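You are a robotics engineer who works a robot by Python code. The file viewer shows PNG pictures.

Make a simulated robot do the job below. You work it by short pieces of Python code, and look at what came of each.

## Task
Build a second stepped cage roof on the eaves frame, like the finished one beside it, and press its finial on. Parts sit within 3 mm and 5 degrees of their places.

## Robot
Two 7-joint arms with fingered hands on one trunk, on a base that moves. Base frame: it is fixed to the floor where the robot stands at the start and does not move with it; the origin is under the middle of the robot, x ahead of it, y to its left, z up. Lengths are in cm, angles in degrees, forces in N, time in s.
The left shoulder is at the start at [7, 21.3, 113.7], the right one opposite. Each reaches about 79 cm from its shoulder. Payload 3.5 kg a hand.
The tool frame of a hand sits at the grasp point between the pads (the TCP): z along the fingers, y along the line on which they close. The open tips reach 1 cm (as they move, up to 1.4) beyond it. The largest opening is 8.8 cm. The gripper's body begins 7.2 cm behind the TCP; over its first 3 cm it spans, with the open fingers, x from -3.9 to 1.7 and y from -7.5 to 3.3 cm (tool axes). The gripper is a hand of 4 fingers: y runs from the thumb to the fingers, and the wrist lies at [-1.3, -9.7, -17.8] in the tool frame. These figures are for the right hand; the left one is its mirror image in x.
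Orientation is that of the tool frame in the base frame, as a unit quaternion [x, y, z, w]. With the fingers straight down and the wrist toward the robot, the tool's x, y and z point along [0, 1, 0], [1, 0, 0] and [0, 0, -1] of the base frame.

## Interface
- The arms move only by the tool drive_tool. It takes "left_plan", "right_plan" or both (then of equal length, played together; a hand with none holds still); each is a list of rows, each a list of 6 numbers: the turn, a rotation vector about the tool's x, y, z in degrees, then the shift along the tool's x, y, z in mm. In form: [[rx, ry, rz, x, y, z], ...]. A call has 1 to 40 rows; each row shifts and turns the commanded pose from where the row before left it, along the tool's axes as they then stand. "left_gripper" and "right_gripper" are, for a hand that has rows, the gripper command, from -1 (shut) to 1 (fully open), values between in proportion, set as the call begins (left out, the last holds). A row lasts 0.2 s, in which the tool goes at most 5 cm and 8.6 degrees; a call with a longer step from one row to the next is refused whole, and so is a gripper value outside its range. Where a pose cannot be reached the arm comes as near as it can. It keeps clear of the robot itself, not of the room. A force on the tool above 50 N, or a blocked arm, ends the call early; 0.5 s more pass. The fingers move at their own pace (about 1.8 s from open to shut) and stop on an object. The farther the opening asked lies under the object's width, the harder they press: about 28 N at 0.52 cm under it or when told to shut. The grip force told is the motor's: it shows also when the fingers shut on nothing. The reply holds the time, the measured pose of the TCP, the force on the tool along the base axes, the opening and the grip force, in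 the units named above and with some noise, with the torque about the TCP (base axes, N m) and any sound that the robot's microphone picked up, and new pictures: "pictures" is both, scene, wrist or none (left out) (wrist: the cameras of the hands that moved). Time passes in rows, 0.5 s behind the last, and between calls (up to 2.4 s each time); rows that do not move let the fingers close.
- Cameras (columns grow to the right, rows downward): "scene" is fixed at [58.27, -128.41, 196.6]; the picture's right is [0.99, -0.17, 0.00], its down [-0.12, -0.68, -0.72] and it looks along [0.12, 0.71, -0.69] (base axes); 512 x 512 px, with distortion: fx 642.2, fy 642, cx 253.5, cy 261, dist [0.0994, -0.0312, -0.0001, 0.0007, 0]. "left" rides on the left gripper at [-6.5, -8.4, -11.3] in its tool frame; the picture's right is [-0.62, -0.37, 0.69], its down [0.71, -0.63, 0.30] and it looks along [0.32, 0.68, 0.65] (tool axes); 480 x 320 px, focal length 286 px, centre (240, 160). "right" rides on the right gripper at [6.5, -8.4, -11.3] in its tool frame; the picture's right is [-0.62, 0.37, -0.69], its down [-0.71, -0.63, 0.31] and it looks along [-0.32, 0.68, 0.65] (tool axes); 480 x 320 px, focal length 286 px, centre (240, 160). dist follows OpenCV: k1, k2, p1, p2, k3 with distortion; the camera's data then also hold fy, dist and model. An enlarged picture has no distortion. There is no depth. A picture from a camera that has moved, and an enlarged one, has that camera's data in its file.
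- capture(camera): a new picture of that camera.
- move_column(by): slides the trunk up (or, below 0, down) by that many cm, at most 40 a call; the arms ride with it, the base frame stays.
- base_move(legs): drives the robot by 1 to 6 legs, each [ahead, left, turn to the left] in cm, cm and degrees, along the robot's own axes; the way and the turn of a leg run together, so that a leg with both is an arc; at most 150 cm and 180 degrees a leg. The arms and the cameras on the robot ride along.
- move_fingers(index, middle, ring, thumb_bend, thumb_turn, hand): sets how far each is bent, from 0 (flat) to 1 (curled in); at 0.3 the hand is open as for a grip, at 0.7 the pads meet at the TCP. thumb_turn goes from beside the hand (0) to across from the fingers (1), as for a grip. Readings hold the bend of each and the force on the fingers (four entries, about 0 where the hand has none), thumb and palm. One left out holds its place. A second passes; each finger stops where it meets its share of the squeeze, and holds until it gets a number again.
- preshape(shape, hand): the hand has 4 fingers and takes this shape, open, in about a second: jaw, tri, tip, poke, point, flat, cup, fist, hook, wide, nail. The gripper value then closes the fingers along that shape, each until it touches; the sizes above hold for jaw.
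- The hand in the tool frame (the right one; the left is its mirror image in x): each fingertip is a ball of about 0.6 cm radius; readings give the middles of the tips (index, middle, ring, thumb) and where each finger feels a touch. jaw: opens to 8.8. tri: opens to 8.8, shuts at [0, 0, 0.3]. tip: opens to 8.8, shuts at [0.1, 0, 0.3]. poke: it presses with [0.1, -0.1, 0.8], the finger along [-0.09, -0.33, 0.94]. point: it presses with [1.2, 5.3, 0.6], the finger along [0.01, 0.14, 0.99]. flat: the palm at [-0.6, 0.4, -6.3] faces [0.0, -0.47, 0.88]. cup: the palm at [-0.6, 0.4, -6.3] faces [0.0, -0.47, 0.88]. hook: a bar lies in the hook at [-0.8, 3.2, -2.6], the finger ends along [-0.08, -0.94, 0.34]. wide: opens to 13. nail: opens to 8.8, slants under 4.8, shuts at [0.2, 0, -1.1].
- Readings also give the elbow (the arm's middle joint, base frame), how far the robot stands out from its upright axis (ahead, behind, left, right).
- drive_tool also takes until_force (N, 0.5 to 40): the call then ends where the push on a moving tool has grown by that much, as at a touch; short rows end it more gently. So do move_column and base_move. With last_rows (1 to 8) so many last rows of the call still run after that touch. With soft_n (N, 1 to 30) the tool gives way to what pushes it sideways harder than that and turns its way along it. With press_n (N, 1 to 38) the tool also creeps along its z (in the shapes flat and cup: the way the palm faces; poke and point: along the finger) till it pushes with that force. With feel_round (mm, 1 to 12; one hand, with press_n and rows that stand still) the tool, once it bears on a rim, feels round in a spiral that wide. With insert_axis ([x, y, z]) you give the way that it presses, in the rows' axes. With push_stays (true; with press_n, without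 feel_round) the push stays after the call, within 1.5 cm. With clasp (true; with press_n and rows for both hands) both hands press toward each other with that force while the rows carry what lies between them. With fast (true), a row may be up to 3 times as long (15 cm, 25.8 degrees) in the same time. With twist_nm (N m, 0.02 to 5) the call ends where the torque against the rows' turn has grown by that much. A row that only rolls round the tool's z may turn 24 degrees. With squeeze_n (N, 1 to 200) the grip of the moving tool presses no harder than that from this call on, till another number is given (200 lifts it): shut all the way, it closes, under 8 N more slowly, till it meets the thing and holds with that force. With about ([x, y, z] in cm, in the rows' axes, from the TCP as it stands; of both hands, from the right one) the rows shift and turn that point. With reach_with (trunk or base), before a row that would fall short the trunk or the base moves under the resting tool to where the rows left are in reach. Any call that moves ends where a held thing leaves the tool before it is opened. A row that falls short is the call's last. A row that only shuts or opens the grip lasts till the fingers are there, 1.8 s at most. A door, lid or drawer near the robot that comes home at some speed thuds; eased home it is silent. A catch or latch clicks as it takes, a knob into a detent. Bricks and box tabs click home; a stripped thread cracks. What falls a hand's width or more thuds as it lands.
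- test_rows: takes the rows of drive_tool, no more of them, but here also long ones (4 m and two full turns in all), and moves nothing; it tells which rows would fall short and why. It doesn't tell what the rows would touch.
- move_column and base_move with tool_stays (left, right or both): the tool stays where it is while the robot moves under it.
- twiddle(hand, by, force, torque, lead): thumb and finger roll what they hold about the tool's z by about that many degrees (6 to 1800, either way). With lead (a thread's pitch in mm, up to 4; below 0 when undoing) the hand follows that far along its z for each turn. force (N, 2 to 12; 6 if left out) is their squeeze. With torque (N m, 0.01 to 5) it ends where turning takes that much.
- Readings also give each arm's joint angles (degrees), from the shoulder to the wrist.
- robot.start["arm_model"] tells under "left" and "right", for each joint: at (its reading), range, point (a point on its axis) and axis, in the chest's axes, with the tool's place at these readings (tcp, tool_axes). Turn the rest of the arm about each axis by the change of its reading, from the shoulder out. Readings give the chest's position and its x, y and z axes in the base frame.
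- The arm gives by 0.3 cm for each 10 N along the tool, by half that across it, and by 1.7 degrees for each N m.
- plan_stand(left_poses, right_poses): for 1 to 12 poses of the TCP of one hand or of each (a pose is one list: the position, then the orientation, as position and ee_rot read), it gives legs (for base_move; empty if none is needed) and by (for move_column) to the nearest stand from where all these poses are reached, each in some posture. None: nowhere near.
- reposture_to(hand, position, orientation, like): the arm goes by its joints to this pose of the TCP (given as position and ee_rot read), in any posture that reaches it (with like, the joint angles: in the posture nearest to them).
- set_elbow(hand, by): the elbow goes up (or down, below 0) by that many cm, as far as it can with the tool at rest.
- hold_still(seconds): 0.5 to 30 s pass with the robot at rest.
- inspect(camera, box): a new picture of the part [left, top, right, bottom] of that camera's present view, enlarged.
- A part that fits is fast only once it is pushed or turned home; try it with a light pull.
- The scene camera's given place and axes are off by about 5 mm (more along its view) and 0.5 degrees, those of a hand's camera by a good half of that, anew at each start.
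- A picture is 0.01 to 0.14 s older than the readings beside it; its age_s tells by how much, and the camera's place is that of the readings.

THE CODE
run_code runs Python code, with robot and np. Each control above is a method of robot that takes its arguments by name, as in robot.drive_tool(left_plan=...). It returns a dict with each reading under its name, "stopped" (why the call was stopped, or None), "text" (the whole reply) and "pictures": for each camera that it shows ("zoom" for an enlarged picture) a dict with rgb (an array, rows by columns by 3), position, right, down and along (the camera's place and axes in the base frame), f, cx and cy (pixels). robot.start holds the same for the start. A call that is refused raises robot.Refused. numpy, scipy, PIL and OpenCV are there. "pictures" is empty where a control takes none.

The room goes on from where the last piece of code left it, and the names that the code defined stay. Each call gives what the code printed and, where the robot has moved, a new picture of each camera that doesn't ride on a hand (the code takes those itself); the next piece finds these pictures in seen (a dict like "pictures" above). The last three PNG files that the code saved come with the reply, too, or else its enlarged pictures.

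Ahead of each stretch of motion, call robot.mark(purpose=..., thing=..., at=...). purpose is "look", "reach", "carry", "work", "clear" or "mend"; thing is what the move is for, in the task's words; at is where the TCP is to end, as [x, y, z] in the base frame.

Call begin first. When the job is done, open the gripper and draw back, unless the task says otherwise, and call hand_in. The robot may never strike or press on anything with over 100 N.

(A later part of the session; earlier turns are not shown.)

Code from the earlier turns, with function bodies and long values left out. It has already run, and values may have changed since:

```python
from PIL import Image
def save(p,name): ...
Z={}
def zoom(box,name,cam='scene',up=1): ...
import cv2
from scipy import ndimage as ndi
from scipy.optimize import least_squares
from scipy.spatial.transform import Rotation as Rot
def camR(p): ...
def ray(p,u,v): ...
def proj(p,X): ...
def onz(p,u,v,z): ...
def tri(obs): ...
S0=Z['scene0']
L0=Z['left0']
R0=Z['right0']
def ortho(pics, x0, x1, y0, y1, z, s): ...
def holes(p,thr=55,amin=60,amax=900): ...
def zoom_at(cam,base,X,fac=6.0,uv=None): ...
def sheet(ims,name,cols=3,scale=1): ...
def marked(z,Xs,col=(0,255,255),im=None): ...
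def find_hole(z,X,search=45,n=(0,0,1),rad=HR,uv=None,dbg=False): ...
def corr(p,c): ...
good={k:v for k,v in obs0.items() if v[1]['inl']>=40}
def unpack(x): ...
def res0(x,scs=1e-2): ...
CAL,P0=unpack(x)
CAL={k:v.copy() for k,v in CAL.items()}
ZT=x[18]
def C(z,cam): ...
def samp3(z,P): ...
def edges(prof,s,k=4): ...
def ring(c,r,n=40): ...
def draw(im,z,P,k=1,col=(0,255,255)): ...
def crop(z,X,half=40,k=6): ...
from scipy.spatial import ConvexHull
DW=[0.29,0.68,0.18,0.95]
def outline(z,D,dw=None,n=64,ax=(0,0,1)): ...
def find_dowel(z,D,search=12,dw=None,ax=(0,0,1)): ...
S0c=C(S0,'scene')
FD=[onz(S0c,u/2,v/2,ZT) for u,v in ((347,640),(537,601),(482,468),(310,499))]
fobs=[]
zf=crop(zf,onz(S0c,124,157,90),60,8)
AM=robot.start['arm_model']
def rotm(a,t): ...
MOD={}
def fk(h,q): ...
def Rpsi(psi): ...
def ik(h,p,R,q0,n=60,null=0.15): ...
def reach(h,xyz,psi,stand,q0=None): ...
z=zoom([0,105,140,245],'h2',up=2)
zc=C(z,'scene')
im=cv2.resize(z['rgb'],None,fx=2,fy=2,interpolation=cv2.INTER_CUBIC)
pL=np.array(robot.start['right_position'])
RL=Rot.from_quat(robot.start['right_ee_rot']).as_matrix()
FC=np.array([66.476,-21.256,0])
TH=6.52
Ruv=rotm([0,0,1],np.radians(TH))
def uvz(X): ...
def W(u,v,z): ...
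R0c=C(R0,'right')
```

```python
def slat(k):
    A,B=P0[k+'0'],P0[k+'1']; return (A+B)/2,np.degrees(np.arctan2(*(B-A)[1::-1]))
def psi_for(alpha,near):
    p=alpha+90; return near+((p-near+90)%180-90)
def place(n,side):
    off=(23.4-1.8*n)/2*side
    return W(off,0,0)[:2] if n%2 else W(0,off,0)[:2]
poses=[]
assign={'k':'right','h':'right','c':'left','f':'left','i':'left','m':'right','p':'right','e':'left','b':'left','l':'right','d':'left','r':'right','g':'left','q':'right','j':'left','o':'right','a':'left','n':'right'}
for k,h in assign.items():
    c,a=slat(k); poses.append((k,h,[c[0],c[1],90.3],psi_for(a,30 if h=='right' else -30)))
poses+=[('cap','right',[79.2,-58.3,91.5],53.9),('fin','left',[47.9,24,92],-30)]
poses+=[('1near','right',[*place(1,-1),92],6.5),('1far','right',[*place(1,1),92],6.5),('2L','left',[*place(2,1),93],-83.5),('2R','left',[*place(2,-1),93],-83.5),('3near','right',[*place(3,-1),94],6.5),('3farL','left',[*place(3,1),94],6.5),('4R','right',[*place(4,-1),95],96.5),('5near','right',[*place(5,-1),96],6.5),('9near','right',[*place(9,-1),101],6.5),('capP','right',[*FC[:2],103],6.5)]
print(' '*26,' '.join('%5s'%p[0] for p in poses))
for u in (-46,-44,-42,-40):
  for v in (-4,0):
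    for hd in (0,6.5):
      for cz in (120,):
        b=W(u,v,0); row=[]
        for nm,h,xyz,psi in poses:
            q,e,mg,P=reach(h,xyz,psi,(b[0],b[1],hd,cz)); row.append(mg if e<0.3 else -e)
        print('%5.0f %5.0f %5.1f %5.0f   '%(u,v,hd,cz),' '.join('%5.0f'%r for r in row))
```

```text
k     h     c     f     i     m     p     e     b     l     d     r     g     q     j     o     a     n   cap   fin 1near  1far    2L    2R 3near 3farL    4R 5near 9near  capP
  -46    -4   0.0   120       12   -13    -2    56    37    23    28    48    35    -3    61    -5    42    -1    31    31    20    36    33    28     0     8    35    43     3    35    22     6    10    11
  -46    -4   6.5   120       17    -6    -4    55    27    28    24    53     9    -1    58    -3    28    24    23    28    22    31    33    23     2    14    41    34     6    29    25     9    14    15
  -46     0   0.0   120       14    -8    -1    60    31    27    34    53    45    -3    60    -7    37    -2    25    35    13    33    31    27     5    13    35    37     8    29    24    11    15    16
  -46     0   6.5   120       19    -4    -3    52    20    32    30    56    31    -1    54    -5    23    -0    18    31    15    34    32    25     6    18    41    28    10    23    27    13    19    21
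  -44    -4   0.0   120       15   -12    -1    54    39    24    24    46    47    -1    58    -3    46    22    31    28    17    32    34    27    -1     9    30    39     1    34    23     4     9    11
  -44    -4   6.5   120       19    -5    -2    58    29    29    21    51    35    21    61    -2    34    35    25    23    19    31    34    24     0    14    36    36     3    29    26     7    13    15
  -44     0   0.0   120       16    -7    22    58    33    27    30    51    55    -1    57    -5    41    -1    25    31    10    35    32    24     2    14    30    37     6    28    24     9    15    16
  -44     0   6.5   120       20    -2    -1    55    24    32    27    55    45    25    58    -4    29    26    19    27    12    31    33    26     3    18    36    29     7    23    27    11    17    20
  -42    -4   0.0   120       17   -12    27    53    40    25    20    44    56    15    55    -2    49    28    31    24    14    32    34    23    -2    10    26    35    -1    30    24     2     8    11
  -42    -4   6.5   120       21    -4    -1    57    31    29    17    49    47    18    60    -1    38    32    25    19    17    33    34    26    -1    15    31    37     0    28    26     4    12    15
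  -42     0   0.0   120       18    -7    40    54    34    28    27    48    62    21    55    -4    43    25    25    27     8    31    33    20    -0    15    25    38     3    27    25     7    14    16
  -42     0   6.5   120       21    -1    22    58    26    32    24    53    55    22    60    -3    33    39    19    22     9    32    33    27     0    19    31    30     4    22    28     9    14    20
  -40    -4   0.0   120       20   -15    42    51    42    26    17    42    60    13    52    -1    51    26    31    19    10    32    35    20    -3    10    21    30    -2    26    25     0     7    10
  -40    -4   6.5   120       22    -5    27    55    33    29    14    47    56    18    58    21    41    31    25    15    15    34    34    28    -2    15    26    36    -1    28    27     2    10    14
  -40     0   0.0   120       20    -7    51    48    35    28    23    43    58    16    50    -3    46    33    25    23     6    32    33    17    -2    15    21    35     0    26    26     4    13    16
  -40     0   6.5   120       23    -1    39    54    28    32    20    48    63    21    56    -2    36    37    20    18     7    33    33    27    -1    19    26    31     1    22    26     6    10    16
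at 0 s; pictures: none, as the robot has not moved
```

```python
c,a=slat('h')
crit=[('hR','right',[c[0],c[1],90.3],6.3),('hL','left',[c[0],c[1],90.3],6.3)]+[p for p in poses if p[0] in ('k','c','l','r','q','a','o','1near','3near','1far')]+[('1nearL','left',[*place(1,-1),92],6.5),('1farL','left',[*place(1,1),92],6.5)]
print(' '*26,' '.join('%5s'%p[0] for p in crit))
for u in (-45,-43,-41):
  for v in (-3,0,3):
    for hd in (6.5,):
      for cz in (110,114,118):
        b=W(u,v,0); row=[]
        for nm,h,xyz,psi in crit:
            q,e,mg,P=reach(h,xyz,psi,(b[0],b[1],hd,cz)); row.append(mg if e<0.3 else -e)
        print('%5.0f %5.0f %5.1f %5.0f   '%(u,v,hd,cz),' '.join('%5.0f'%r for r in row))
def pose7(xyz,psi): return [float(t) for t in xyz]+[float(t) for t in Rot.from_matrix(Rpsi(psi)).as_quat()]
D={p[0]:p for p in poses+crit}
for L_,R_ in (([],['k','1near']),(['hL','1farL','c','2L','2R'],['k','1near']),(['c','2L','2R','f'],['k','1near','hR','1far']),(['c','2L','2R','a','fin'],['3near','r','l','q','o'])):
    kw={}
    if L_: kw['left_poses']=[pose7(*D[n][2:]) for n in L_]
    kw['right_poses']=[pose7(*D[n][2:]) for n in R_]
    r=robot.plan_stand(**kw); print(L_,R_,r['text'])
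print(W(-43,0,0))
```

```text
hR    hL     k     c     l     r     q     o     a 1near  1far 3near 1nearL 1farL
  -45    -3   6.5   110       -4    -1    17    -2    23    -2    37    21    14    11    15    15     1    28
  -45    -3   6.5   114       -5    -1    18    -2    23    -3    36    22    15     7    15    10     2    28
  -45    -3   6.5   118       -4    -2    18    -3    23    -3    32    25    17     3    15     7     5    27
  -45     0   6.5   110       -2    -2    18    -1    27    -4    29    24     8     7    18    10     7    23
  -45     0   6.5   114       -2    -2    19    -1    25    -4    27    25     9     7    18    10     7    23
  -45     0   6.5   118       -3    -3    19    -2    21    -5    23    27    11     6    18    10     6    23
  -45     3   6.5   110       -1    -3    20     9    25    -5    19    26     2     1    21     4    11    19
  -45     3   6.5   114       -2    -3    21    -0    23    -6    10    28     4     2    21     5     7    19
  -45     3   6.5   118       -2    -3    21    -1    13    -6    -0    30     6     5    21     6     3    18
  -43    -3   6.5   110       -4     6    19     9    18    -1    33    17    11     9    16    12    -2    28
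  -43    -3   6.5   114       -4     5    20    -0    19    -1    34    18    12     4    16     9    -1    28
  -43    -3   6.5   118       -3     6    20    -1    19    -2    35    20    14     0    16     4     1    27
  -43     0   6.5   110       -1     3    19    24    22    -3    39    19     5     4    19     6     4    24
  -43     0   6.5   114       -1    -0    20    21    22    -3    39    20     6     4    19     6     4    23
  -43     0   6.5   118       -1    -1    20     9    23    -3    37    23     9     3    19     8     3    23
  -43     3   6.5   110        3    -1    20    32    26    -4    32    23    -1    -2    22     1    10    19
  -43     3   6.5   114        4    -1    21    30    26    -5    30    24     0    -1    21     1     4    19
  -43     3   6.5   118       -0    -2    22    25    27    -5    26    26     3     1    21     3     0    18
  -41    -3   6.5   110       -3    11    21    32    17    15    31    12     8     7    16     9    -4    29
  -41    -3   6.5   114       -3    11    21    30    18    10    32    13    10     2    16     7    -3    28
  -41    -3   6.5   118       -3    10    22    25    18    -0    32    16    12    -1    16     2    -1    27
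  -41     0   6.5   110       -1     4    21    39    20    -2    36    15     2     1    19     3     1    24
  -41     0   6.5   114       -1     4    21    38    20    -2    37    16     3     2    19     3     2    23
  -41     0   6.5   118       -2     3    22    35    21    -2    37    19     6     0    19     5     0    23
  -41     3   6.5   110        3    -2    21    45    23    -3    42    18    -3    -4    22    -2     7    19
  -41     3   6.5   114        3    -2    22    44    23    -3    43    19    -2    -3    22    -2     2    19
  -41     3   6.5   118        2    -1    22    41    24    -4    39    22     1    -1    22     0    -1    18
[] ['k', '1near'] legs: [[22.5, -30.0, 0.0], [0.0, 0.0, 15.0]]
by: 0.0
['hL', '1farL', 'c', '2L', '2R'] ['k', '1near'] legs: [[30.0, -15.0, 0.0], [0.0, 0.0, -15.0]]
by: -20.0
['c', '2L', '2R', 'f'] ['k', '1near', 'hR', '1far'] legs: None
by: None
['c', '2L', '2R', 'a', 'fin'] ['3near', 'r', 'l', 'q', 'o'] legs: None
by: None
[ 23.75411197 -26.13865124   0.        ]
at 0 s; pictures: scene
```

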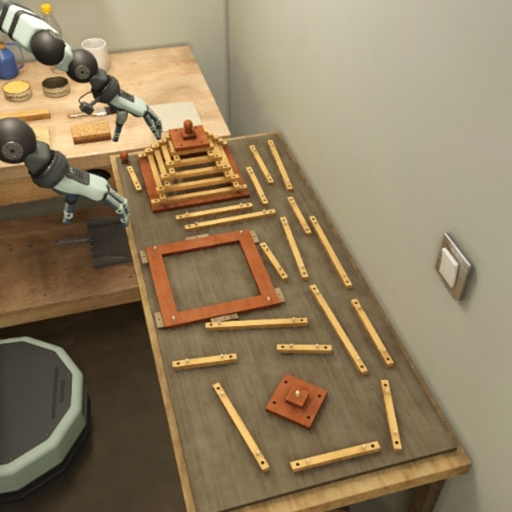

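```python
ST=dict(robot.start); LOG=[]
def upd(r):
    ST.update({k:v for k,v in r.items() if k not in('pictures',)}); LOG.append({k:v for k,v in r.items() if k!='pictures'}); return r
def cur(h): return np.array(ST[h+'_position'],float),Rot.from_quat(ST[h+'_ee_rot']).as_matrix()
robot.mark(purpose='reach',thing='longest slat of the cage roof',at=[71.4,-58.9,122.2])
r=upd(robot.base_move(legs=[[20.7,-29.5,6.5]]))
print(r['text'])
for c in ('left','right'):
    p=robot.capture(camera=c)['pictures'][c]; Z[c+'1']=p
    Image.fromarray(p['rgb']).resize((960,640),Image.LANCZOS).save(c+'1.png')
```

```text
clock: 2.9
left_position: [74.35, -17.19, 111.97]
left_ee_rot: [0.665, 0.747, 0.0, -0.001]
left_wrist_force: [0.8, -0.2, 0.2]
left_ft_torque: [0.01, -0.01, -0.02]
left_finger_gap: 8.72
left_grasp_force: 0.1
left_shape: jaw
left_bend: [0.3, 0.3, 0.3, 0.3, 0.97]
left_finger forces: [0.0, 0.1, 0.1, 0.1, 0.0, 0.0]
left_fingertips: [[-0.5, 4.93, 0.19], [0.89, 4.97, 0.28], [2.38, 5.0, 0.02], [0.03, -4.99, 0.09]]
left_joint angles: [145.5, 11.1, 57.8, 94.6, 60.3, -15.9, -7.5]
left_elbow: [44.0, -1.52, 137.34]
right_position: [71.48, -59.25, 122.32]
right_ee_rot: [0.665, 0.747, 0.0, -0.002]
right_wrist_force: [-0.6, 0.4, -0.4]
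right_ft_torque: [0.0, -0.01, -0.05]
right_finger_gap: 8.78
right_grasp_force: 0.1
right_shape: jaw
right_bend: [0.3, 0.3, 0.3, 0.3, 0.97]
right_finger forces: [0.0, 0.1, 0.0, 0.1, 0.0, 0.0]
right_fingertips: [[0.51, 4.86, 0.18], [-0.92, 4.97, 0.23], [-2.24, 4.96, 0.0], [0.01, -4.9, 0.07]]
right_joint angles: [161.0, -10.4, -63.9, 93.7, -68.7, -32.1, 8.5]
right_elbow: [41.87, -44.87, 141.3]
trunk travel left (down, up): [-70.0, 14.0]
robot x, y, heading: [22.0, -28.63, 6.8]
stands out: [59.6, 26.5, 31.2, 42.2]
chest position: [22.45, -28.56, 113.78]
chest axes: [[0.9933, 0.1154, -0.003], [-0.1154, 0.9933, 0.0008], [0.0031, -0.0004, 1.0]]
at 3 s; pictures: scene, left1.png, right1.png
```

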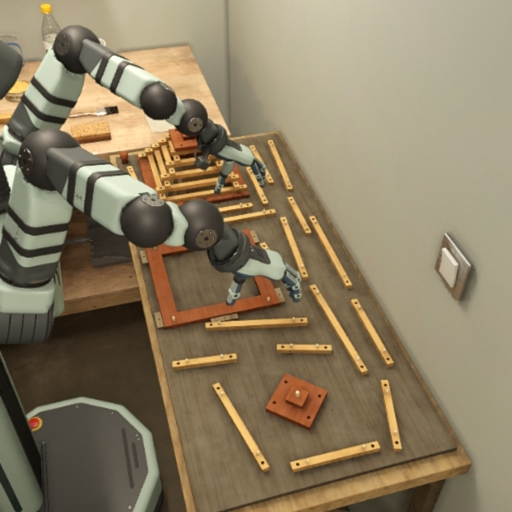

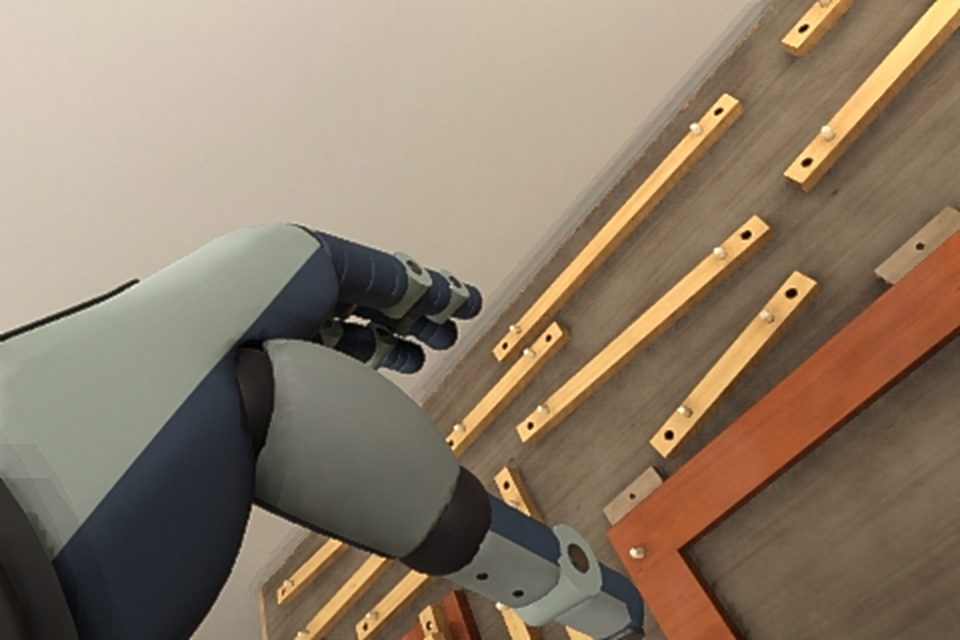

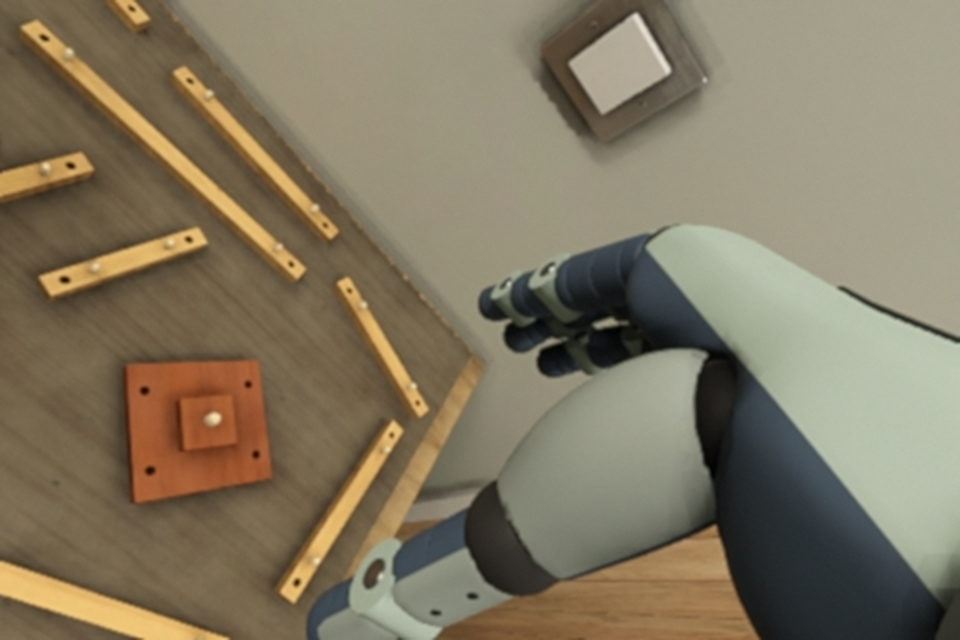

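```python
import time
WP={k:v.copy() for k,v in P0.items()}      # known hole centres, world = calibrated scene frame
FDW=[W(-10.8,-11.7,ZT),W(10.8,-11.7,ZT),W(10.8,11.7,ZT),W(-10.8,11.7,ZT)]
WD={'F%d'%i:D for i,D in enumerate(FDW)}   # dowels that are in plain view
G=np.zeros(4)   # base = Rz(G[3]) about FC, + G[:3], of world
def w2b(X): return (np.asarray(X)-FC)@rotm([0,0,1],np.radians(G[3])).T+FC+G[:3]
def b2w(X): return (np.asarray(X)-FC-G[:3])@rotm([0,0,1],np.radians(G[3]))+FC
def Cw(p,h,extra=None):
    if h=='scene': return corr(p,CAL['scene'])
    q=corr(p,CAL[h]); Rz=rotm([0,0,1],np.radians(G[3]))
    q['position']=b2w(q['position'])
    for k in('right','down','along'): q[k]=q[k]@Rz
    return q if extra is None else corr(q,extra)
def strip(z): return {k:v for k,v in z.items() if k!='rgb'}
VIEWS=[]
for h,b in (('left',L0),('right',R0)):
    VIEWS.append(dict(h=h,obs=[(z,P0[nm],d['uv'],nm) for (cam,nm),(z,d) in good.items() if cam==h]))
def handview(h,search=20,maxn=16,keep=True,skip=(),maxd=60):
    base=robot.capture(camera=h)['pictures'][h]; bw=Cw(base,h); obs=[]
    c=[(np.linalg.norm(X-bw['position']),nm,X,kind) for kind,S in(('h',WP),('d',WD)) for nm,X in S.items() if nm not in skip and (X-bw['position'])@bw['along']>3]
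    for dist,nm,X,kind in sorted(c,key=lambda t:t[0]):
        u,v=proj(bw,X)[0]
        if not(4<u<476 and 4<v<316) or dist>maxd: continue
        z=zoom_at(h,bw,X); zw=Cw(z,h)
        d=find_hole(zw,X,search=search) if kind=='h' else find_dowel(zw,X,search=search)
        if d and d['inl']>=(40 if kind=='h' else 44) and (kind=='d' or 0.29<d['r']<0.37): obs.append((strip(z),X.copy(),d['uv'],nm))
        if len(obs)>=maxn: break
    V=dict(h=h,obs=obs,base=base,pose=cur(h))
    if keep and len(obs)>=2: VIEWS.append(V)
    return V
def pnp(V,sp=(0.15,0.15)):
    h=V['h']; zs_=[(Cw(z,h),X,uv) for z,X,uv,nm in V['obs']]
    f=lambda e:np.r_[np.concatenate([(proj(corr(z,e),X)[0]-uv)/0.5 for z,X,uv in zs_]),e[:3]/sp[0],e[3:]/sp[1]]
    s=least_squares(f,np.zeros(6),loss='soft_l1'); return s.x,np.abs(s.fun[:-6]).reshape(-1,2).max(1)*0.5
t0=time.time()
for h in ('left','right'):
    V=handview(h); e,rs=pnp(V); print(h,len(V['obs']),e.round(3),rs.round(1),[o[3] for o in V['obs']])
print(time.time()-t0)
Image.fromarray(np.zeros((8,8,3),np.uint8)).save('nil.png')
```

```text
left 12 [ 0.039 -0.095  0.077  0.071  0.05  -0.001] [0.1 0.2 1.  0.1 0.3 0.1 0.  0.1 0.  0.3 0.2 0.1] ['j1', 'j0', 'F2', 'i1', 'k0', 'i0', 'f1', 'g1', 'h1', 'l0', 'h0', 'd0']
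right 15 [-0.041 -0.03   0.051  0.025 -0.048  0.029] [0.1 0.2 0.3 0.2 0.2 0.3 0.1 0.1 0.2 0.  0.2 0.2 0.1 0.1 0.2] ['C3', 'C0', 'n0', 'C2', 'C1', 'r0', 'n1', 'm1', 'k1', 'r1', 'q0', 'k0', 'q1', 'l1', 'l0']
13.6776602268219
at 3 s; pictures: nil.png
```

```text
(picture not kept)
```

```python
def camR(p): 
    R=np.array([p['right'],p['down'],p['along']],float); return 1.5*R-0.5*R@R.T@R
def prepV(V):
    if 'xy' not in V:
        V['xy']=np.array([[(uv[0]-z['cx'])/z['f'],(uv[1]-z['cy'])/z['f']] for z,X,uv,nm in V['obs']]); V['X']=np.array([o[1] for o in V['obs']])
        V['cam']={k:V['obs'][0][0][k] for k in('position','right','down','along')}
    return V
def vres(V,cam):
    c=(V['X']-cam['position'])@camR(cam).T; return ((c[:,:2]/c[:,2:]-V['xy'])*1713).ravel()
def pnp(V,sp=(0.15,0.15)):
    prepV(V); cw=Cw(V['cam'],V['h'])
    s=least_squares(lambda e:np.r_[vres(V,corr(cw,e))/0.5,e[:3]/sp[0],e[3:]/sp[1]],np.zeros(6),loss='soft_l1')
    return s.x,np.abs(s.fun[:-6]).reshape(-1,2).max(1)*0.5
def handeye(sp=(0.04,0.05),verbose=True):
    global G
    Vs=[prepV(V) for V in VIEWS if len(V['obs'])>=3]
    def setp(x):
        G[:]=x[:4]; CAL['left']=x[4:10].copy(); CAL['right']=x[10:16].copy()
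    x=np.r_[G,CAL['left'],CAL['right']]
    for it in range(2):
        setp(x); info=[]
        for V in Vs:
            e,rs=pnp(V,(0.5,0.5)); cam=corr(Cw(V['cam'],V['h']),e)
            J=np.array([(vres(V,corr(cam,1e-4*np.eye(6)[i]))-vres(V,cam))/1e-4 for i in range(6)]).T
            wgt=np.repeat(1/np.maximum(0.6,rs),2); J=J*wgt[:,None]
            Cv=np.linalg.inv(J.T@J+np.eye(6)/4)+np.diag([sp[0]**2]*3+[sp[1]**2]*3)
            info.append((V,cam,np.linalg.cholesky(np.linalg.inv(Cv)).T))
        def dif(V,cam):
            cw=Cw(V['cam'],V['h']); R=camR(cw)
            return np.r_[R@(cam['position']-cw['position']),np.degrees(Rot.from_matrix(camR(cam)@R.T).as_rotvec())]
        def f(x):
            setp(x); return np.r_[np.concatenate([L@dif(V,cam) for V,cam,L in info]),x[:4]/[.5,.5,.5,.3],x[4:]/np.tile([.25,.25,.4,.25,.25,.25],2)]
        s=least_squares(f,x,loss='soft_l1'); x=s.x; setp(x)
    if verbose:
        sd=np.sqrt(np.diag(np.linalg.inv(s.jac.T@s.jac)))
        print('G',G.round(3),sd[:4].round(3),'\nL',CAL['left'].round(3),'R',CAL['right'].round(3))
        for V,cam,L in info[-6:]: print('  ',V['h'],len(V['obs']),dif(V,cam).round(3))
handeye()
def curw(h):
    p,R=cur(h); return b2w(p),rotm([0,0,1],-np.radians(G[3]))@R
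def tob(p,R): return w2b(p),rotm([0,0,1],np.radians(G[3]))@R
def path(start,wps,v=3.6,w=7.5,rnd=4.0,acc=1.3):
    """absolute poses, one a row, through way points [(p,R)...] with rounded corners and eased ends"""
    K=[start]+list(wps); Ps=[np.array(k[0],float) for k in K]; Rs=Rot.from_matrix([k[1] for k in K])
    from scipy.spatial.transform import Slerp
    seg=[max(np.linalg.norm(Ps[i+1]-Ps[i]),np.degrees((Rs[i].inv()*Rs[i+1]).magnitude())*v/w,1e-6) for i in range(len(K)-1)]
    s=np.r_[0,np.cumsum(seg)]; Lg=s[-1]; sl=Slerp(s,Rs)
    lin=lambda t:np.array([np.interp(t,s,[p[c] for p in Ps]) for c in range(3)])
    def pos(t):
        for i in range(1,len(K)-1):
            r=min(rnd,seg[i-1]*0.5,seg[i]*0.5)
            if abs(t-s[i])<r:
                a=(t-s[i]+r)/(2*r); return (1-a)**2*lin(s[i]-r)+2*a*(1-a)*Ps[i]+a*a*lin(s[i]+r)
        return lin(t)
    n=1
    while True:
        st=np.minimum(v,acc*(np.minimum(np.arange(n),np.arange(n)[::-1])+0.6))
        if st.sum()>=Lg: break
        n+=1
    ts=np.minimum(np.cumsum(st)*Lg/st.sum(),Lg)
    return [(pos(t),sl(t).as_matrix()) for t in ts]
def rows(start,poses):
    p,R=start; out=[]
    for p2,R2 in poses:
        out.append([float(x) for x in np.r_[np.degrees(Rot.from_matrix(R.T@R2).as_rotvec()),10*R.T@(p2-p)]]); p,R=p2,R2
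    return out
def plan(h,wps,**kw):
    st=curw(h); return rows(st,path(st,wps,**kw))
def show(h):
    p,R=curw(h); psi=np.degrees(np.arctan2(R[1,1],R[0,1]))
    print(h,'t',ST['clock'],'uvz',uvz(p).round(2),'psi %.2f'%psi,'tilt',np.degrees(R[:2,2]).round(2),'F',ST[h+'_wrist_force'],'T',ST[h+'_ft_torque'],'gap',ST[h+'_finger_gap'],'grip',ST[h+'_grasp_force'],'ff',ST[h+'_finger forces'],'\n   q',ST[h+'_joint angles'],'stop:',ST['stopped'])
def drive(**kw):
    n=max(len(kw.get(h+'_plan') or []) for h in('left','right'))
    for h in('left','right'):
        if kw.get(h+'_plan'): kw[h+'_plan']=list(kw[h+'_plan'])+[[0.]*6]*(n-len(kw[h+'_plan']))
    r=upd(robot.drive_tool(**kw))
    extra=[l for l in r['text'].split('\n') if l.split(':')[0] not in ST or 'sound' in l or 'stop' in l]
    if extra: print('  >>',extra)
    return r
def gv(gap): return float(gap/8.8*2-1)
def at(p): return [round(float(x),1) for x in w2b(p)]
c,a=slat('k'); Rk=Rpsi(psi_for(a,0))
pl=plan('right',[(c+[0,0,6],Rk),(c,Rk),(c+[0,0,6],Rk),(W(-10.8,0,96),Rpsi(TH)),(W(-10.8,0,91.5),Rpsi(TH))])
print(len(pl)); print(robot.test_rows(right_plan=pl[:40])['text'])
```

```text
G [-0.16  -0.029  0.099 -0.093] [0.213 0.17  0.222 0.088] 
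L [ 0.058  0.047 -0.237 -0.274  0.276  0.006] R [ 0.051  0.024  0.22   0.123 -0.039  0.139]
   left 12 [-0.031  0.048 -0.02  -0.046 -0.024  0.007]
   right 17 [ 0.029 -0.008 -0.016 -0.006  0.027 -0.011]
   left 12 [ 0.024 -0.042  0.02   0.038  0.018  0.   ]
   right 15 [-0.022 -0.001  0.011  0.019 -0.026  0.02 ]
29
right hand would fall short: row 28 (row 28: the arm would meet the robot's body; short by 2.1 cm and 0.0 degrees; another posture of the arm reaches the last pose; with reach_with the robot looks for a place from which the rows are in reach)
right fingertips at the last pose, as now bent (base frame): [[60.2, -21.4, 91.3], [60.5, -22.8, 91.2], [60.6, -24.2, 91.5], [50.4, -23.0, 91.4]]
at 3 s; pictures: scene
```

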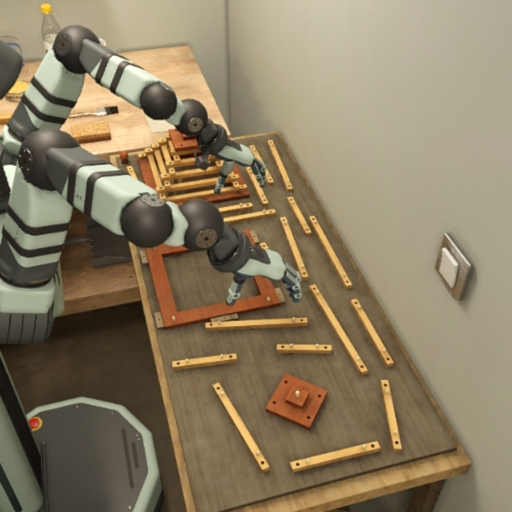

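```python
def test(h,wps,other=None,short=True):
    st=curw(h); kw={h+'_plan':rows(st,wps)}
    if other:
        o='left' if h=='right' else 'right'; ow=list(other)+[other[-1]]*(len(wps)-len(other)); kw[o+'_plan']=rows(curw(o),ow)
    t=robot.test_rows(**kw)['text']; return ' | '.join(l for l in t.split('\n') if 'fingertips' not in l)
for u in (-10.8,-10,-9,-8,-7):
    print(u,test('right',[(c+[0,0,6],Rk),(c,Rk),(c+[0,0,6],Rk),(W(u,0,96),Rpsi(TH)),(W(u,0,93),Rpsi(TH)),(W(u,0,91.3),Rpsi(TH))],other=[(W(18,22,108),Rpsi(TH))]))
for v in (-6,-3,3,6):
    print('v',v,test('right',[(c+[0,0,6],Rk),(c,Rk),(c+[0,0,6],Rk),(W(-10.8,v,96),Rpsi(TH)),(W(-10.8,v,93),Rpsi(TH)),(W(-10.8,v,91.3),Rpsi(TH))],other=[(W(18,22,108),Rpsi(TH))]))
for dz in (-6,-3,3,6):
    print('dz',dz,test('right',[(c+[0,0,6],Rk),(c,Rk),(c+[0,0,6],Rk),(W(-10.8,0,96+dz),Rpsi(TH)),(W(-10.8,0,93+dz),Rpsi(TH)),(W(-10.8,0,91.3+dz),Rpsi(TH))],other=[(W(18,22,108),Rpsi(TH))]))
ch,ah=slat('h')
print('hL',test('left',[(ch+[0,0,6],Rpsi(6.3)),(ch,Rpsi(6.3))]))
print('hR',test('right',[(ch+[0,0,6],Rpsi(6.3)),(ch,Rpsi(6.3))],other=[(W(18,30,108),Rpsi(TH))]))
print('nearL',test('left',[(W(-10.8,0,96),Rpsi(TH)),(W(-10.8,0,91.3),Rpsi(TH))]))
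Image.fromarray(np.zeros((8,8,3),np.uint8)).save('nil.png')
```

```text
-10.8 right hand would fall short: row 5 (row 5: the arm would meet the robot's body; short by 0.9 cm and 0.0 degrees; another posture of the arm reaches the last pose; with reach_with the robot looks for a place from which the rows are in reach)
-10 right hand would fall short: row 5 (row 5: the arm would meet the robot's body; short by 1.6 cm and 0.0 degrees; another posture of the arm reaches the last pose; with reach_with the robot looks for a place from which the rows are in reach)
-9 right hand would fall short: row 5 (row 5: the arm would meet the robot's body; short by 1.0 cm and 0.0 degrees; another posture of the arm reaches the last pose; with reach_with the robot looks for a place from which the rows are in reach)
-8 every row is in reach
-7 every row is in reach
v -6 every row is in reach
v -3 right hand would fall short: row 6 (row 6: the arm would meet the robot's body; short by 0.9 cm and 0.0 degrees; another posture of the arm reaches the last pose; with reach_with the robot looks for a place from which the rows are in reach)
v 3 right hand would fall short: row 4 (row 4: the arm would meet the robot's body; short by 0.9 cm and 0.0 degrees; another posture of the arm reaches the last pose; with reach_with the robot looks for a place from which the rows are in reach)
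v 6 right hand would fall short: row 4 (row 4: the arm would meet the robot's body; short by 34.4 cm and 3.0 degrees; the last pose is in reach with the trunk moved by -5.0 cm; with reach_with the robot looks for a place from which the rows are in reach)
dz -6 right hand would fall short: row 4 (row 4: the arm would meet the robot's body; short by 5.4 cm and 0.0 degrees; another posture of the arm reaches the last pose; with reach_with the robot looks for a place from which the rows are in reach)
dz -3 right hand would fall short: row 4 (row 4: the arm would meet the robot's body; short by 1.8 cm and 0.0 degrees; another posture of the arm reaches the last pose; with reach_with the robot looks for a place from which the rows are in reach)
dz 3 every row is in reach
dz 6 every row is in reach
hL left hand would fall short: row 1, 2 (row 1: the arm is stretched; short by 2.0 cm and 0.0 degrees; no clear posture reaches the last pose from here; it does with the base 10.0 cm ahead and 0.0 to the left; it does with the tool turned by [3.0, -30.0, 0.0] degrees about the base axes; with reach_with the robot looks for a place from which the rows are in reach)
hR right hand would fall short: row 1, 2 (row 1: the arm is stretched; short by 4.4 cm and 0.0 degrees; no clear posture reaches the last pose from here; it does with the base 7.1 cm ahead and 7.1 to the left; with reach_with the robot looks for a place from which the rows are in reach)
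nearL every row is in reach
at 3 s; pictures: scene, nil.png
```

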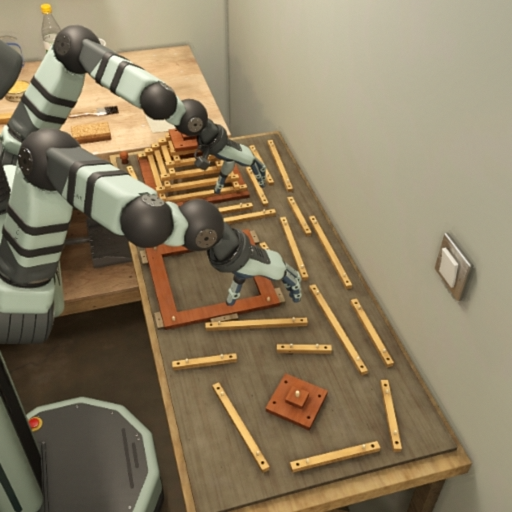

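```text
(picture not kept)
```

```python
ck,ak=slat('k'); Rk=Rpsi(psi_for(ak,0))
robot.mark(purpose='reach',thing='longest slat of the cage roof',at=at(ck+[0,0,3.5]))
upd(robot.move_column(by=-6))
print(ST['chest position'])
print(test('right',[(ck+[0,0,4],Rk),(ck,Rk),(ck+[0,0,6],Rk),(W(-10.8,0,96),Rpsi(TH)),(W(-10.8,0,93),Rpsi(TH)),(W(-10.8,0,91.0),Rpsi(TH))],other=[(W(22,9,102),Rpsi(TH))]))
r=drive(right_plan=plan('right',[(ck+[0,0,3.5],Rk)]),left_plan=plan('left',[(W(22,9,102),Rpsi(TH))]),right_gripper=gv(3.2),left_gripper=gv(3.2))
show('right');show('left'); print(uvz(ck),psi_for(ak,0)); print(ST['right_fingertips'],ST['left_fingertips'])
for h in ('left','right'):
    V=handview(h,maxn=8); e,rs=pnp(V); print(h,len(V['obs']),e.round(3),rs.round(1),[o[3] for o in V['obs']])
    Image.fromarray(V['base']['rgb']).resize((960,640),Image.LANCZOS).save(h+'1.png')
```

```text
[22.34, -28.51, 107.65]
right hand would fall short: row 4 (row 4: the arm would meet the robot's body; short by 34.9 cm and 3.0 degrees; another posture of the arm reaches the last pose; with reach_with the robot looks for a place from which the rows are in reach)
right t 8.0 uvz [ 22.82 -22.7   93.64] psi 10.39 tilt [-0.25  0.06] F [0.5, 0.0, -0.5] T [0.01, -0.02, 0.02] gap 3.27 grip 0.1 ff [0.0, 0.0, 0.0, 0.1, 0.0, 0.1] 
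   q [125.8, -13.8, -32.5, 69.7, -35.7, -15.1, 22.4] stop: None
left t 8.0 uvz [ 21.85   9.29 101.93] psi 6.74 tilt [-0.09  0.08] F [0.2, 1.1, -0.5] T [0.01, 0.02, 0.0] gap 3.28 grip 0.1 ff [0.0, 0.0, 0.0, 0.0, 0.1, 0.0] 
   q [129.5, 5.6, 43.6, 60.9, 48.6, -22.7, -27.1] stop: None
[ 22.86422958 -22.69630379  90.38212408] 10.83717592438974
[[0.56, 2.26, 0.28], [-0.89, 2.23, 0.26], [-2.28, 2.34, 0.04], [-0.03, -2.25, 0.2]] [[-0.55, 2.18, 0.3], [0.89, 2.22, 0.27], [2.24, 2.32, -0.04], [-0.04, -2.15, 0.21]]
left 5 [-0.058  0.04   0.055  0.032  0.091  0.104] [0.  0.  0.2 0.1 0.1] ['j0', 'i0', 'g1', 'f1', 'h0']
right 4 [-0.051  0.039 -0.165 -0.007 -0.058 -0.089] [0.2 0.7 0.3 0.3] ['m1', 'k0', 'l0', 'h1']
at 8 s; pictures: scene, left1.png, right1.png
```

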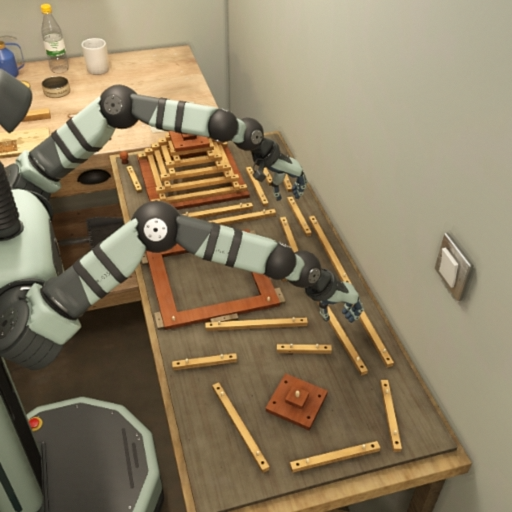

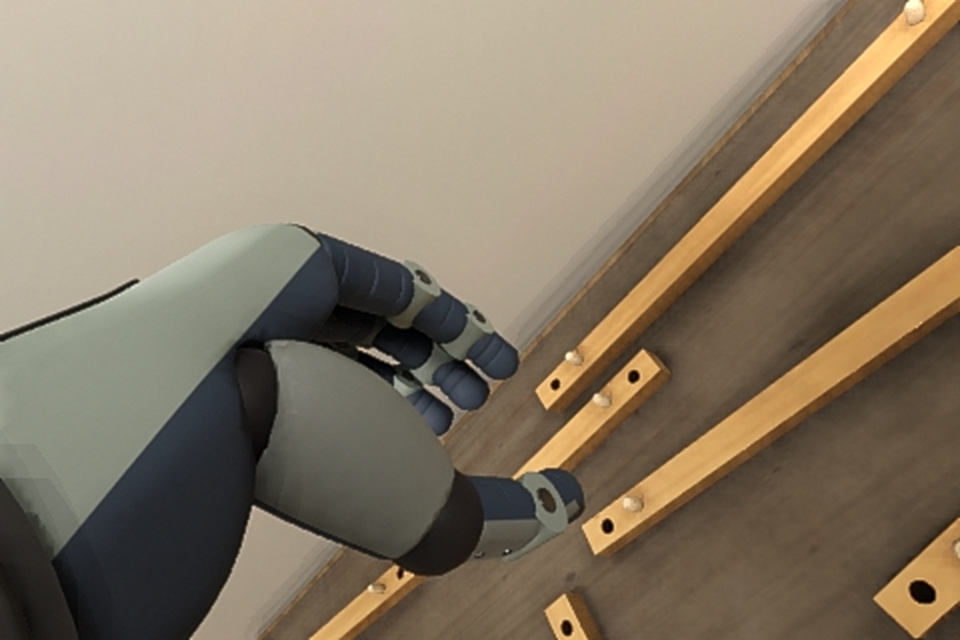

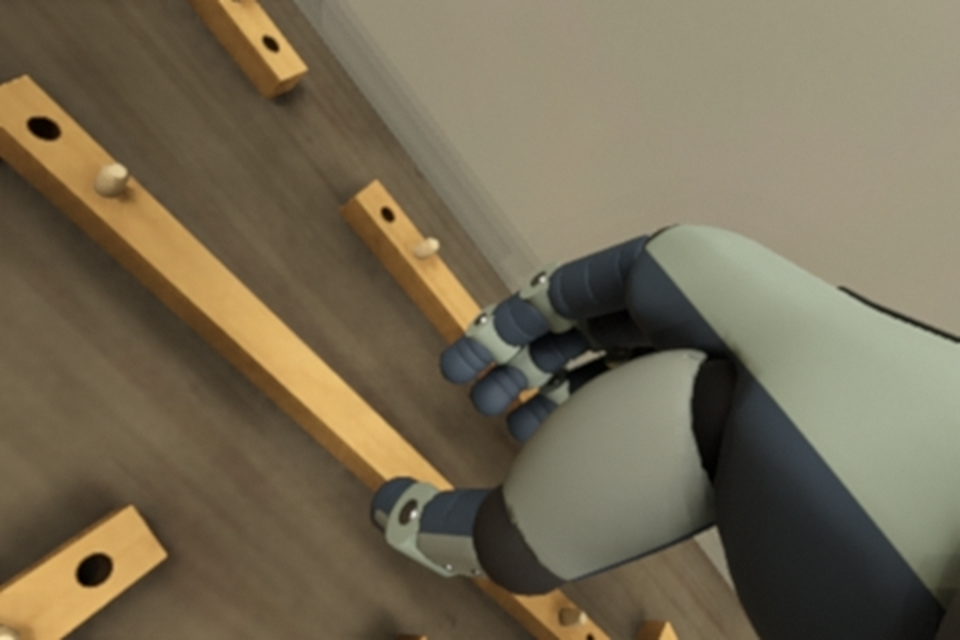

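```python
handeye()
def testp(h,wps,**kw):
    pl=plan(h,wps,**kw); t=robot.test_rows(**{h+'_plan':pl[:40]})['text']; return len(pl),' | '.join(l for l in t.split('\n') if 'fingertips' not in l)
for u in (-12,-10.8,-9):
    print(u,testp('right',[(ck+[0,0,5],Rk),(W(u,0,96),Rpsi(TH)),(W(u,0,91.0),Rpsi(TH))]))
print('far',testp('right',[(ck+[0,0,5],Rk),(W(10.8,0,96),Rpsi(TH)),(W(10.8,0,91.0),Rpsi(TH))]))
print('via right',testp('right',[(ck+[0,0,5],Rk),(W(-5,-12,95),Rpsi(TH)),(W(-10.8,0,94),Rpsi(TH)),(W(-10.8,0,91.0),Rpsi(TH))]))
Image.fromarray(np.zeros((8,8,3),np.uint8)).save('nil.png')
```

```text
G [-0.148  0.058  0.093 -0.163] [0.208 0.165 0.212 0.077] 
L [-0.028  0.104 -0.167 -0.301  0.278 -0.016] R [-0.035 -0.018  0.156  0.17  -0.082  0.069]
   left 12 [-0.025  0.052 -0.023 -0.067 -0.047 -0.016]
   right 17 [ 0.035 -0.052  0.013 -0.005  0.049  0.013]
   left 12 [ 0.054 -0.047 -0.005  0.017 -0.005 -0.023]
   right 15 [-0.005 -0.014  0.037  0.02  -0.004  0.044]
   left 5 [-0.009  0.026  0.027 -0.004  0.091  0.085]
   right 4 [-0.011  0.036 -0.114 -0.018 -0.041 -0.075]
-12 (16, "right hand would fall short: row 15 (row 15: the arm would meet the robot's body; short by 1.6 cm and 0.0 degrees; another posture of the arm reaches the last pose; with reach_with the robot looks for a place from which the rows are in reach)")
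-10.8 (16, 'every row is in reach')
-9 (16, 'every row is in reach')
far (12, 'every row is in reach')
via right (16, 'every row is in reach')
at 8 s; pictures: scene, nil.png
```

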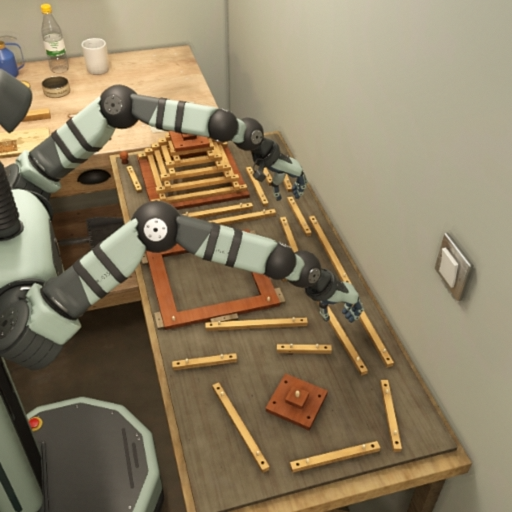

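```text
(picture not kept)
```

```python
ZM=ZT-1.2
robot.mark(purpose='reach',thing='longest slat of the cage roof',at=at([ck[0],ck[1],ZM+1.0]))
st=curw('right')
zsq=[92.9,91.9,91.1,90.6,90.4,90.25,90.1,89.95,89.8,89.65]
ps=[(np.array([ck[0],ck[1],z_]),Rk) for z_ in zsq]
r=drive(right_plan=rows(st,ps),until_force=3)
show('right'); print(ST['right_fingertips'])
V=handview('right',maxn=6); e,rs=pnp(V); print(len(V['obs']),e.round(3),rs.round(1),[o[3] for o in V['obs']])
Image.fromarray(V['base']['rgb']).resize((960,640),Image.LANCZOS).save('right1.png')
z=zoom_at('scene',S0c,ck); Image.fromarray(z['rgb']).resize((1024,1024),Image.LANCZOS).save('z1.png')
```

```text
right t 10.9 uvz [ 22.73 -22.88  90.16] psi 11.04 tilt [ 0.19 -0.31] F [0.6, -1.2, 1.6] T [0.01, -0.03, 0.0] gap 3.32 grip 0.1 ff [1.8, 0.1, 0.0, 0.0, 0.1, 0.0] 
   q [122.2, -14.2, -32.0, 71.2, -33.4, -10.1, 20.8] stop: None
[[0.56, 2.26, 0.28], [-0.89, 2.23, 0.26], [-2.28, 2.34, 0.04], [-0.03, -2.25, 0.2]]
3 [ 0.002  0.184  0.025 -0.075  0.088 -0.022] [0.2 0.3 0.4] ['m1', 'k0', 'l0']
at 11 s; pictures: scene, right1.png, z1.png
```

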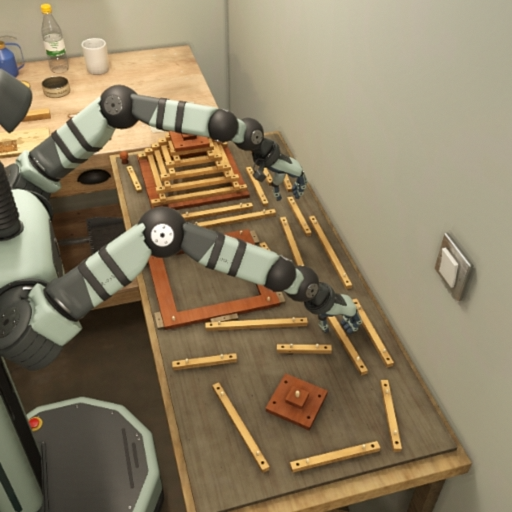

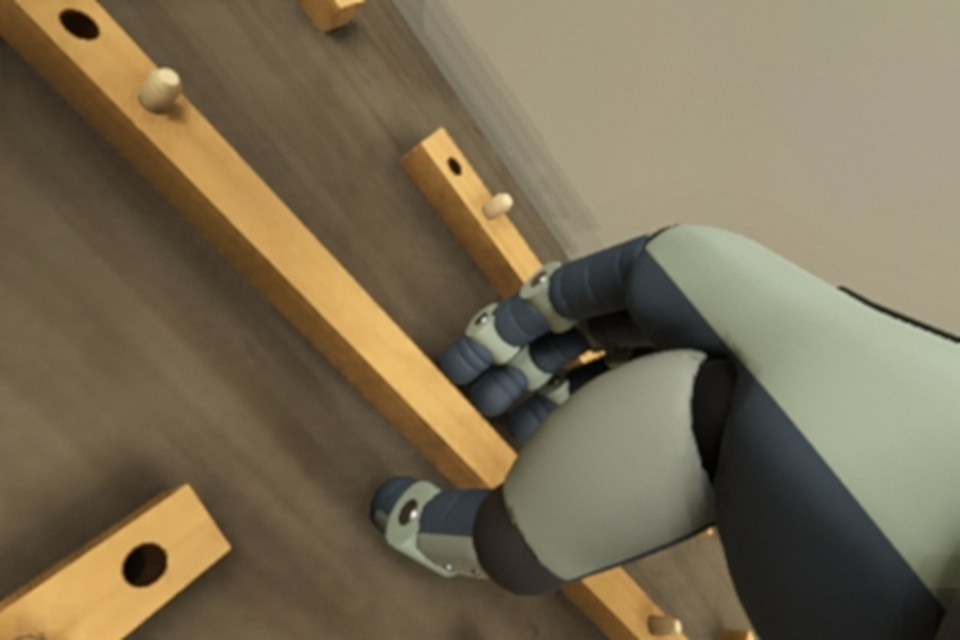

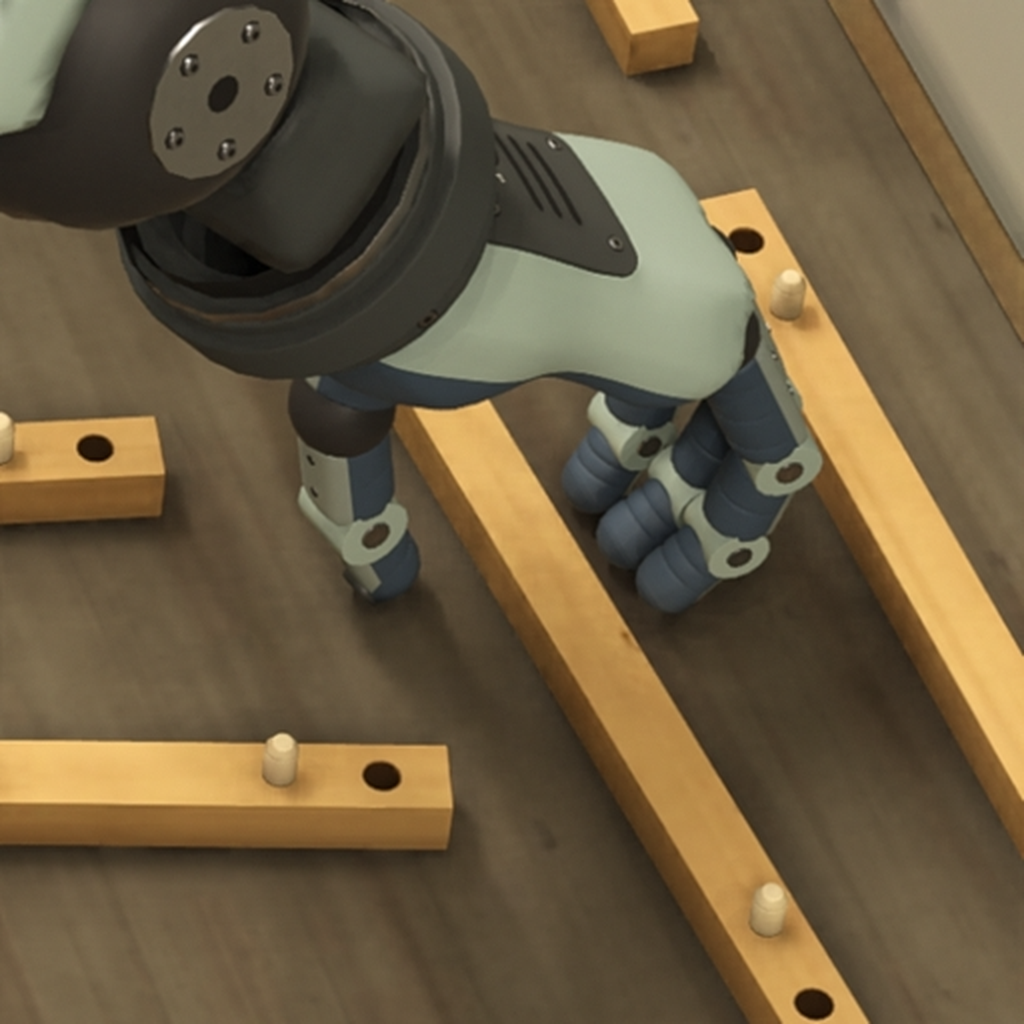

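```python
print(r['text'])
for V in VIEWS:
    if 'pose' in V:
        p,R=V['pose']; b=V['base']; print(V['h'],(R.T@(b['position']-p)).round(3),np.degrees(Rot.from_matrix(R.T@camR(b).T).as_rotvec()).round(2))
for h,b in (('left',L0),('right',R0)):
    p=np.array(robot.start[h+'_position']);R=Rot.from_quat(robot.start[h+'_ee_rot']).as_matrix(); print(h,(R.T@(b['position']-p)).round(3),np.degrees(Rot.from_matrix(R.T@camR(b).T).as_rotvec()).round(2))
for i in range(3):
    c_=robot.capture(camera='right'); print(strip(c_['pictures']['right']),[k for k in c_ if k!='pictures'])
Image.fromarray(np.zeros((8,8,3),np.uint8)).save('nil.png')
```

```text
clock: 10.9
left_position: [87.0, -9.62, 102.01]
left_ee_rot: [0.665, 0.747, 0.0, -0.001]
left_wrist_force: [1.0, -0.2, 0.4]
left_ft_torque: [-0.02, 0.02, 0.03]
left_finger_gap: 3.28
left_grasp_force: 0.0
left_shape: jaw
left_bend: [0.56, 0.55, 0.55, 0.54, 1.0]
left_finger forces: [0.0, 0.0, 0.0, 0.0, 0.1, 0.0]
left_fingertips: [[-0.55, 2.18, 0.3], [0.89, 2.22, 0.27], [2.24, 2.32, -0.04], [-0.04, -2.15, 0.21]]
left_joint angles: [129.4, 5.6, 43.6, 60.9, 48.6, -22.7, -27.1]
left_elbow: [50.61, -2.88, 125.02]
right_position: [91.45, -41.42, 90.25]
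right_ee_rot: [0.637, 0.771, -0.001, 0.003]
right_wrist_force: [0.6, -1.2, 1.6]
right_ft_torque: [0.01, -0.03, 0.0]
right_finger_gap: 3.32
right_grasp_force: 0.1
right_shape: jaw
right_bend: [0.56, 0.55, 0.55, 0.54, 1.0]
right_finger forces: [1.8, 0.1, 0.0, 0.0, 0.1, 0.0]
right_fingertips: [[0.56, 2.26, 0.28], [-0.89, 2.23, 0.26], [-2.28, 2.34, 0.04], [-0.03, -2.25, 0.2]]
right_touch: [[0.82, 2.3, 1.03], -, -, -]
right_joint angles: [122.2, -14.2, -32.0, 71.2, -33.4, -10.1, 20.8]
right_elbow: [56.69, -40.31, 120.74]
right joints allow a turn about the tool's z of: [20.0, -40.0]
trunk travel left (down, up): [-64.0, 20.0]
robot x, y, heading: [22.0, -28.62, 6.8]
stands out: [72.8, 26.5, 29.8, 28.6]
chest position: [22.38, -28.44, 107.62]
chest axes: [[0.9933, 0.1155, -0.0039], [-0.1155, 0.9933, 0.0001], [0.0039, 0.0004, 1.0]]
left [ -6.417  -8.557 -11.348] [ -45.    -43.66 -128.44]
right [  6.59   -8.428 -11.298] [-45.04  43.63 128.43]
left [ -6.595  -8.498 -11.529] [ -44.97  -43.66 -128.39]
right [  6.549  -8.343 -11.494] [-45.05  43.58 128.29]
right [  6.705  -8.194 -11.408] [-45.    43.88 128.55]
left [ -6.51  -8.48 -11.45] [ -45.11  -43.59 -128.48]
right [  6.54   -8.262 -11.347] [-45.02  43.79 128.42]
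{'position': array([ 82.1 , -36.32, 101.6 ]), 'right': array([ 0.4742, -0.5378,  0.6971]), 'down': array([-0.4836, -0.8208, -0.3042]), 'along': array([ 0.7357, -0.1929, -0.6493]), 'f': 285.5, 'cx': 240.0, 'cy': 160.0, 'age_s': 0.041} ['stopped', 'text', 'taken']
{'position': array([ 82.1 , -36.32, 101.6 ]), 'right': array([ 0.4742, -0.5378,  0.6971]), 'down': array([-0.4836, -0.8208, -0.3042]), 'along': array([ 0.7357, -0.1929, -0.6493]), 'f': 285.5, 'cx': 240.0, 'cy': 160.0, 'age_s': 0.041} ['stopped', 'text', 'taken']
{'position': array([ 82.1 , -36.32, 101.6 ]), 'right': array([ 0.4742, -0.5378,  0.6971]), 'down': array([-0.4836, -0.8208, -0.3042]), 'along': array([ 0.7357, -0.1929, -0.6493]), 'f': 285.5, 'cx': 240.0, 'cy': 160.0, 'age_s': 0.041} ['stopped', 'text', 'taken']
at 11 s; pictures: nil.png
```

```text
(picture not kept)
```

```python
print(strip([V for V in VIEWS if V['h']=='left'][-1]['base']))
print(strip(robot.capture(camera='left')['pictures']['left']))
for l in LOG: print(l['left_position'],l['left_ee_rot'],l['right_position'],l['chest position'])
handeye()
Image.fromarray(np.zeros((8,8,3),np.uint8)).save('nil.png')
```

```text
{'position': array([ 79.33, -17.16, 113.56]), 'right': array([-0.2964, -0.6569, -0.6933]), 'down': array([-0.7084,  0.638 , -0.3017]), 'along': array([ 0.6405,  0.4016, -0.6545]), 'f': 285.5, 'cx': 240.0, 'cy': 160.0, 'age_s': 0.039}
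{'position': array([ 79.34, -17.16, 113.54]), 'right': array([-0.297 , -0.6567, -0.6932]), 'down': array([-0.7083,  0.6384, -0.3014]), 'along': array([ 0.6405,  0.4014, -0.6547]), 'f': 285.5, 'cx': 240.0, 'cy': 160.0, 'age_s': 0.046}
[74.35, -17.19, 111.97] [0.665, 0.747, 0.0, -0.001] [71.48, -59.25, 122.32] [22.45, -28.56, 113.78]
[74.17, -17.37, 105.94] [0.665, 0.747, 0.0, -0.001] [71.4, -59.16, 116.17] [22.34, -28.51, 107.65]
[86.99, -9.61, 102.03] [0.665, 0.747, 0.0, -0.001] [91.53, -41.29, 93.74] [22.37, -28.44, 107.62]
[87.0, -9.62, 102.01] [0.665, 0.747, 0.0, -0.001] [91.45, -41.42, 90.25] [22.38, -28.44, 107.62]
G [-0.173  0.076  0.109 -0.157] [0.21  0.159 0.213 0.075] 
L [-0.039  0.129 -0.188 -0.297  0.28  -0.013] R [-0.042  0.004  0.134  0.152 -0.062  0.074]
   right 17 [ 0.035 -0.074  0.003  0.008  0.03   0.012]
   left 12 [ 0.051 -0.048 -0.004  0.017 -0.006 -0.022]
   right 15 [-0.007 -0.042  0.028  0.033 -0.023  0.042]
   left 5 [-0.013  0.027  0.029 -0.003  0.09   0.085]
   right 4 [-0.015  0.006 -0.124 -0.005 -0.059 -0.077]
   right 3 [-0.004  0.208  0.036 -0.243  0.109 -0.157]
at 11 s; pictures: nil.png
```

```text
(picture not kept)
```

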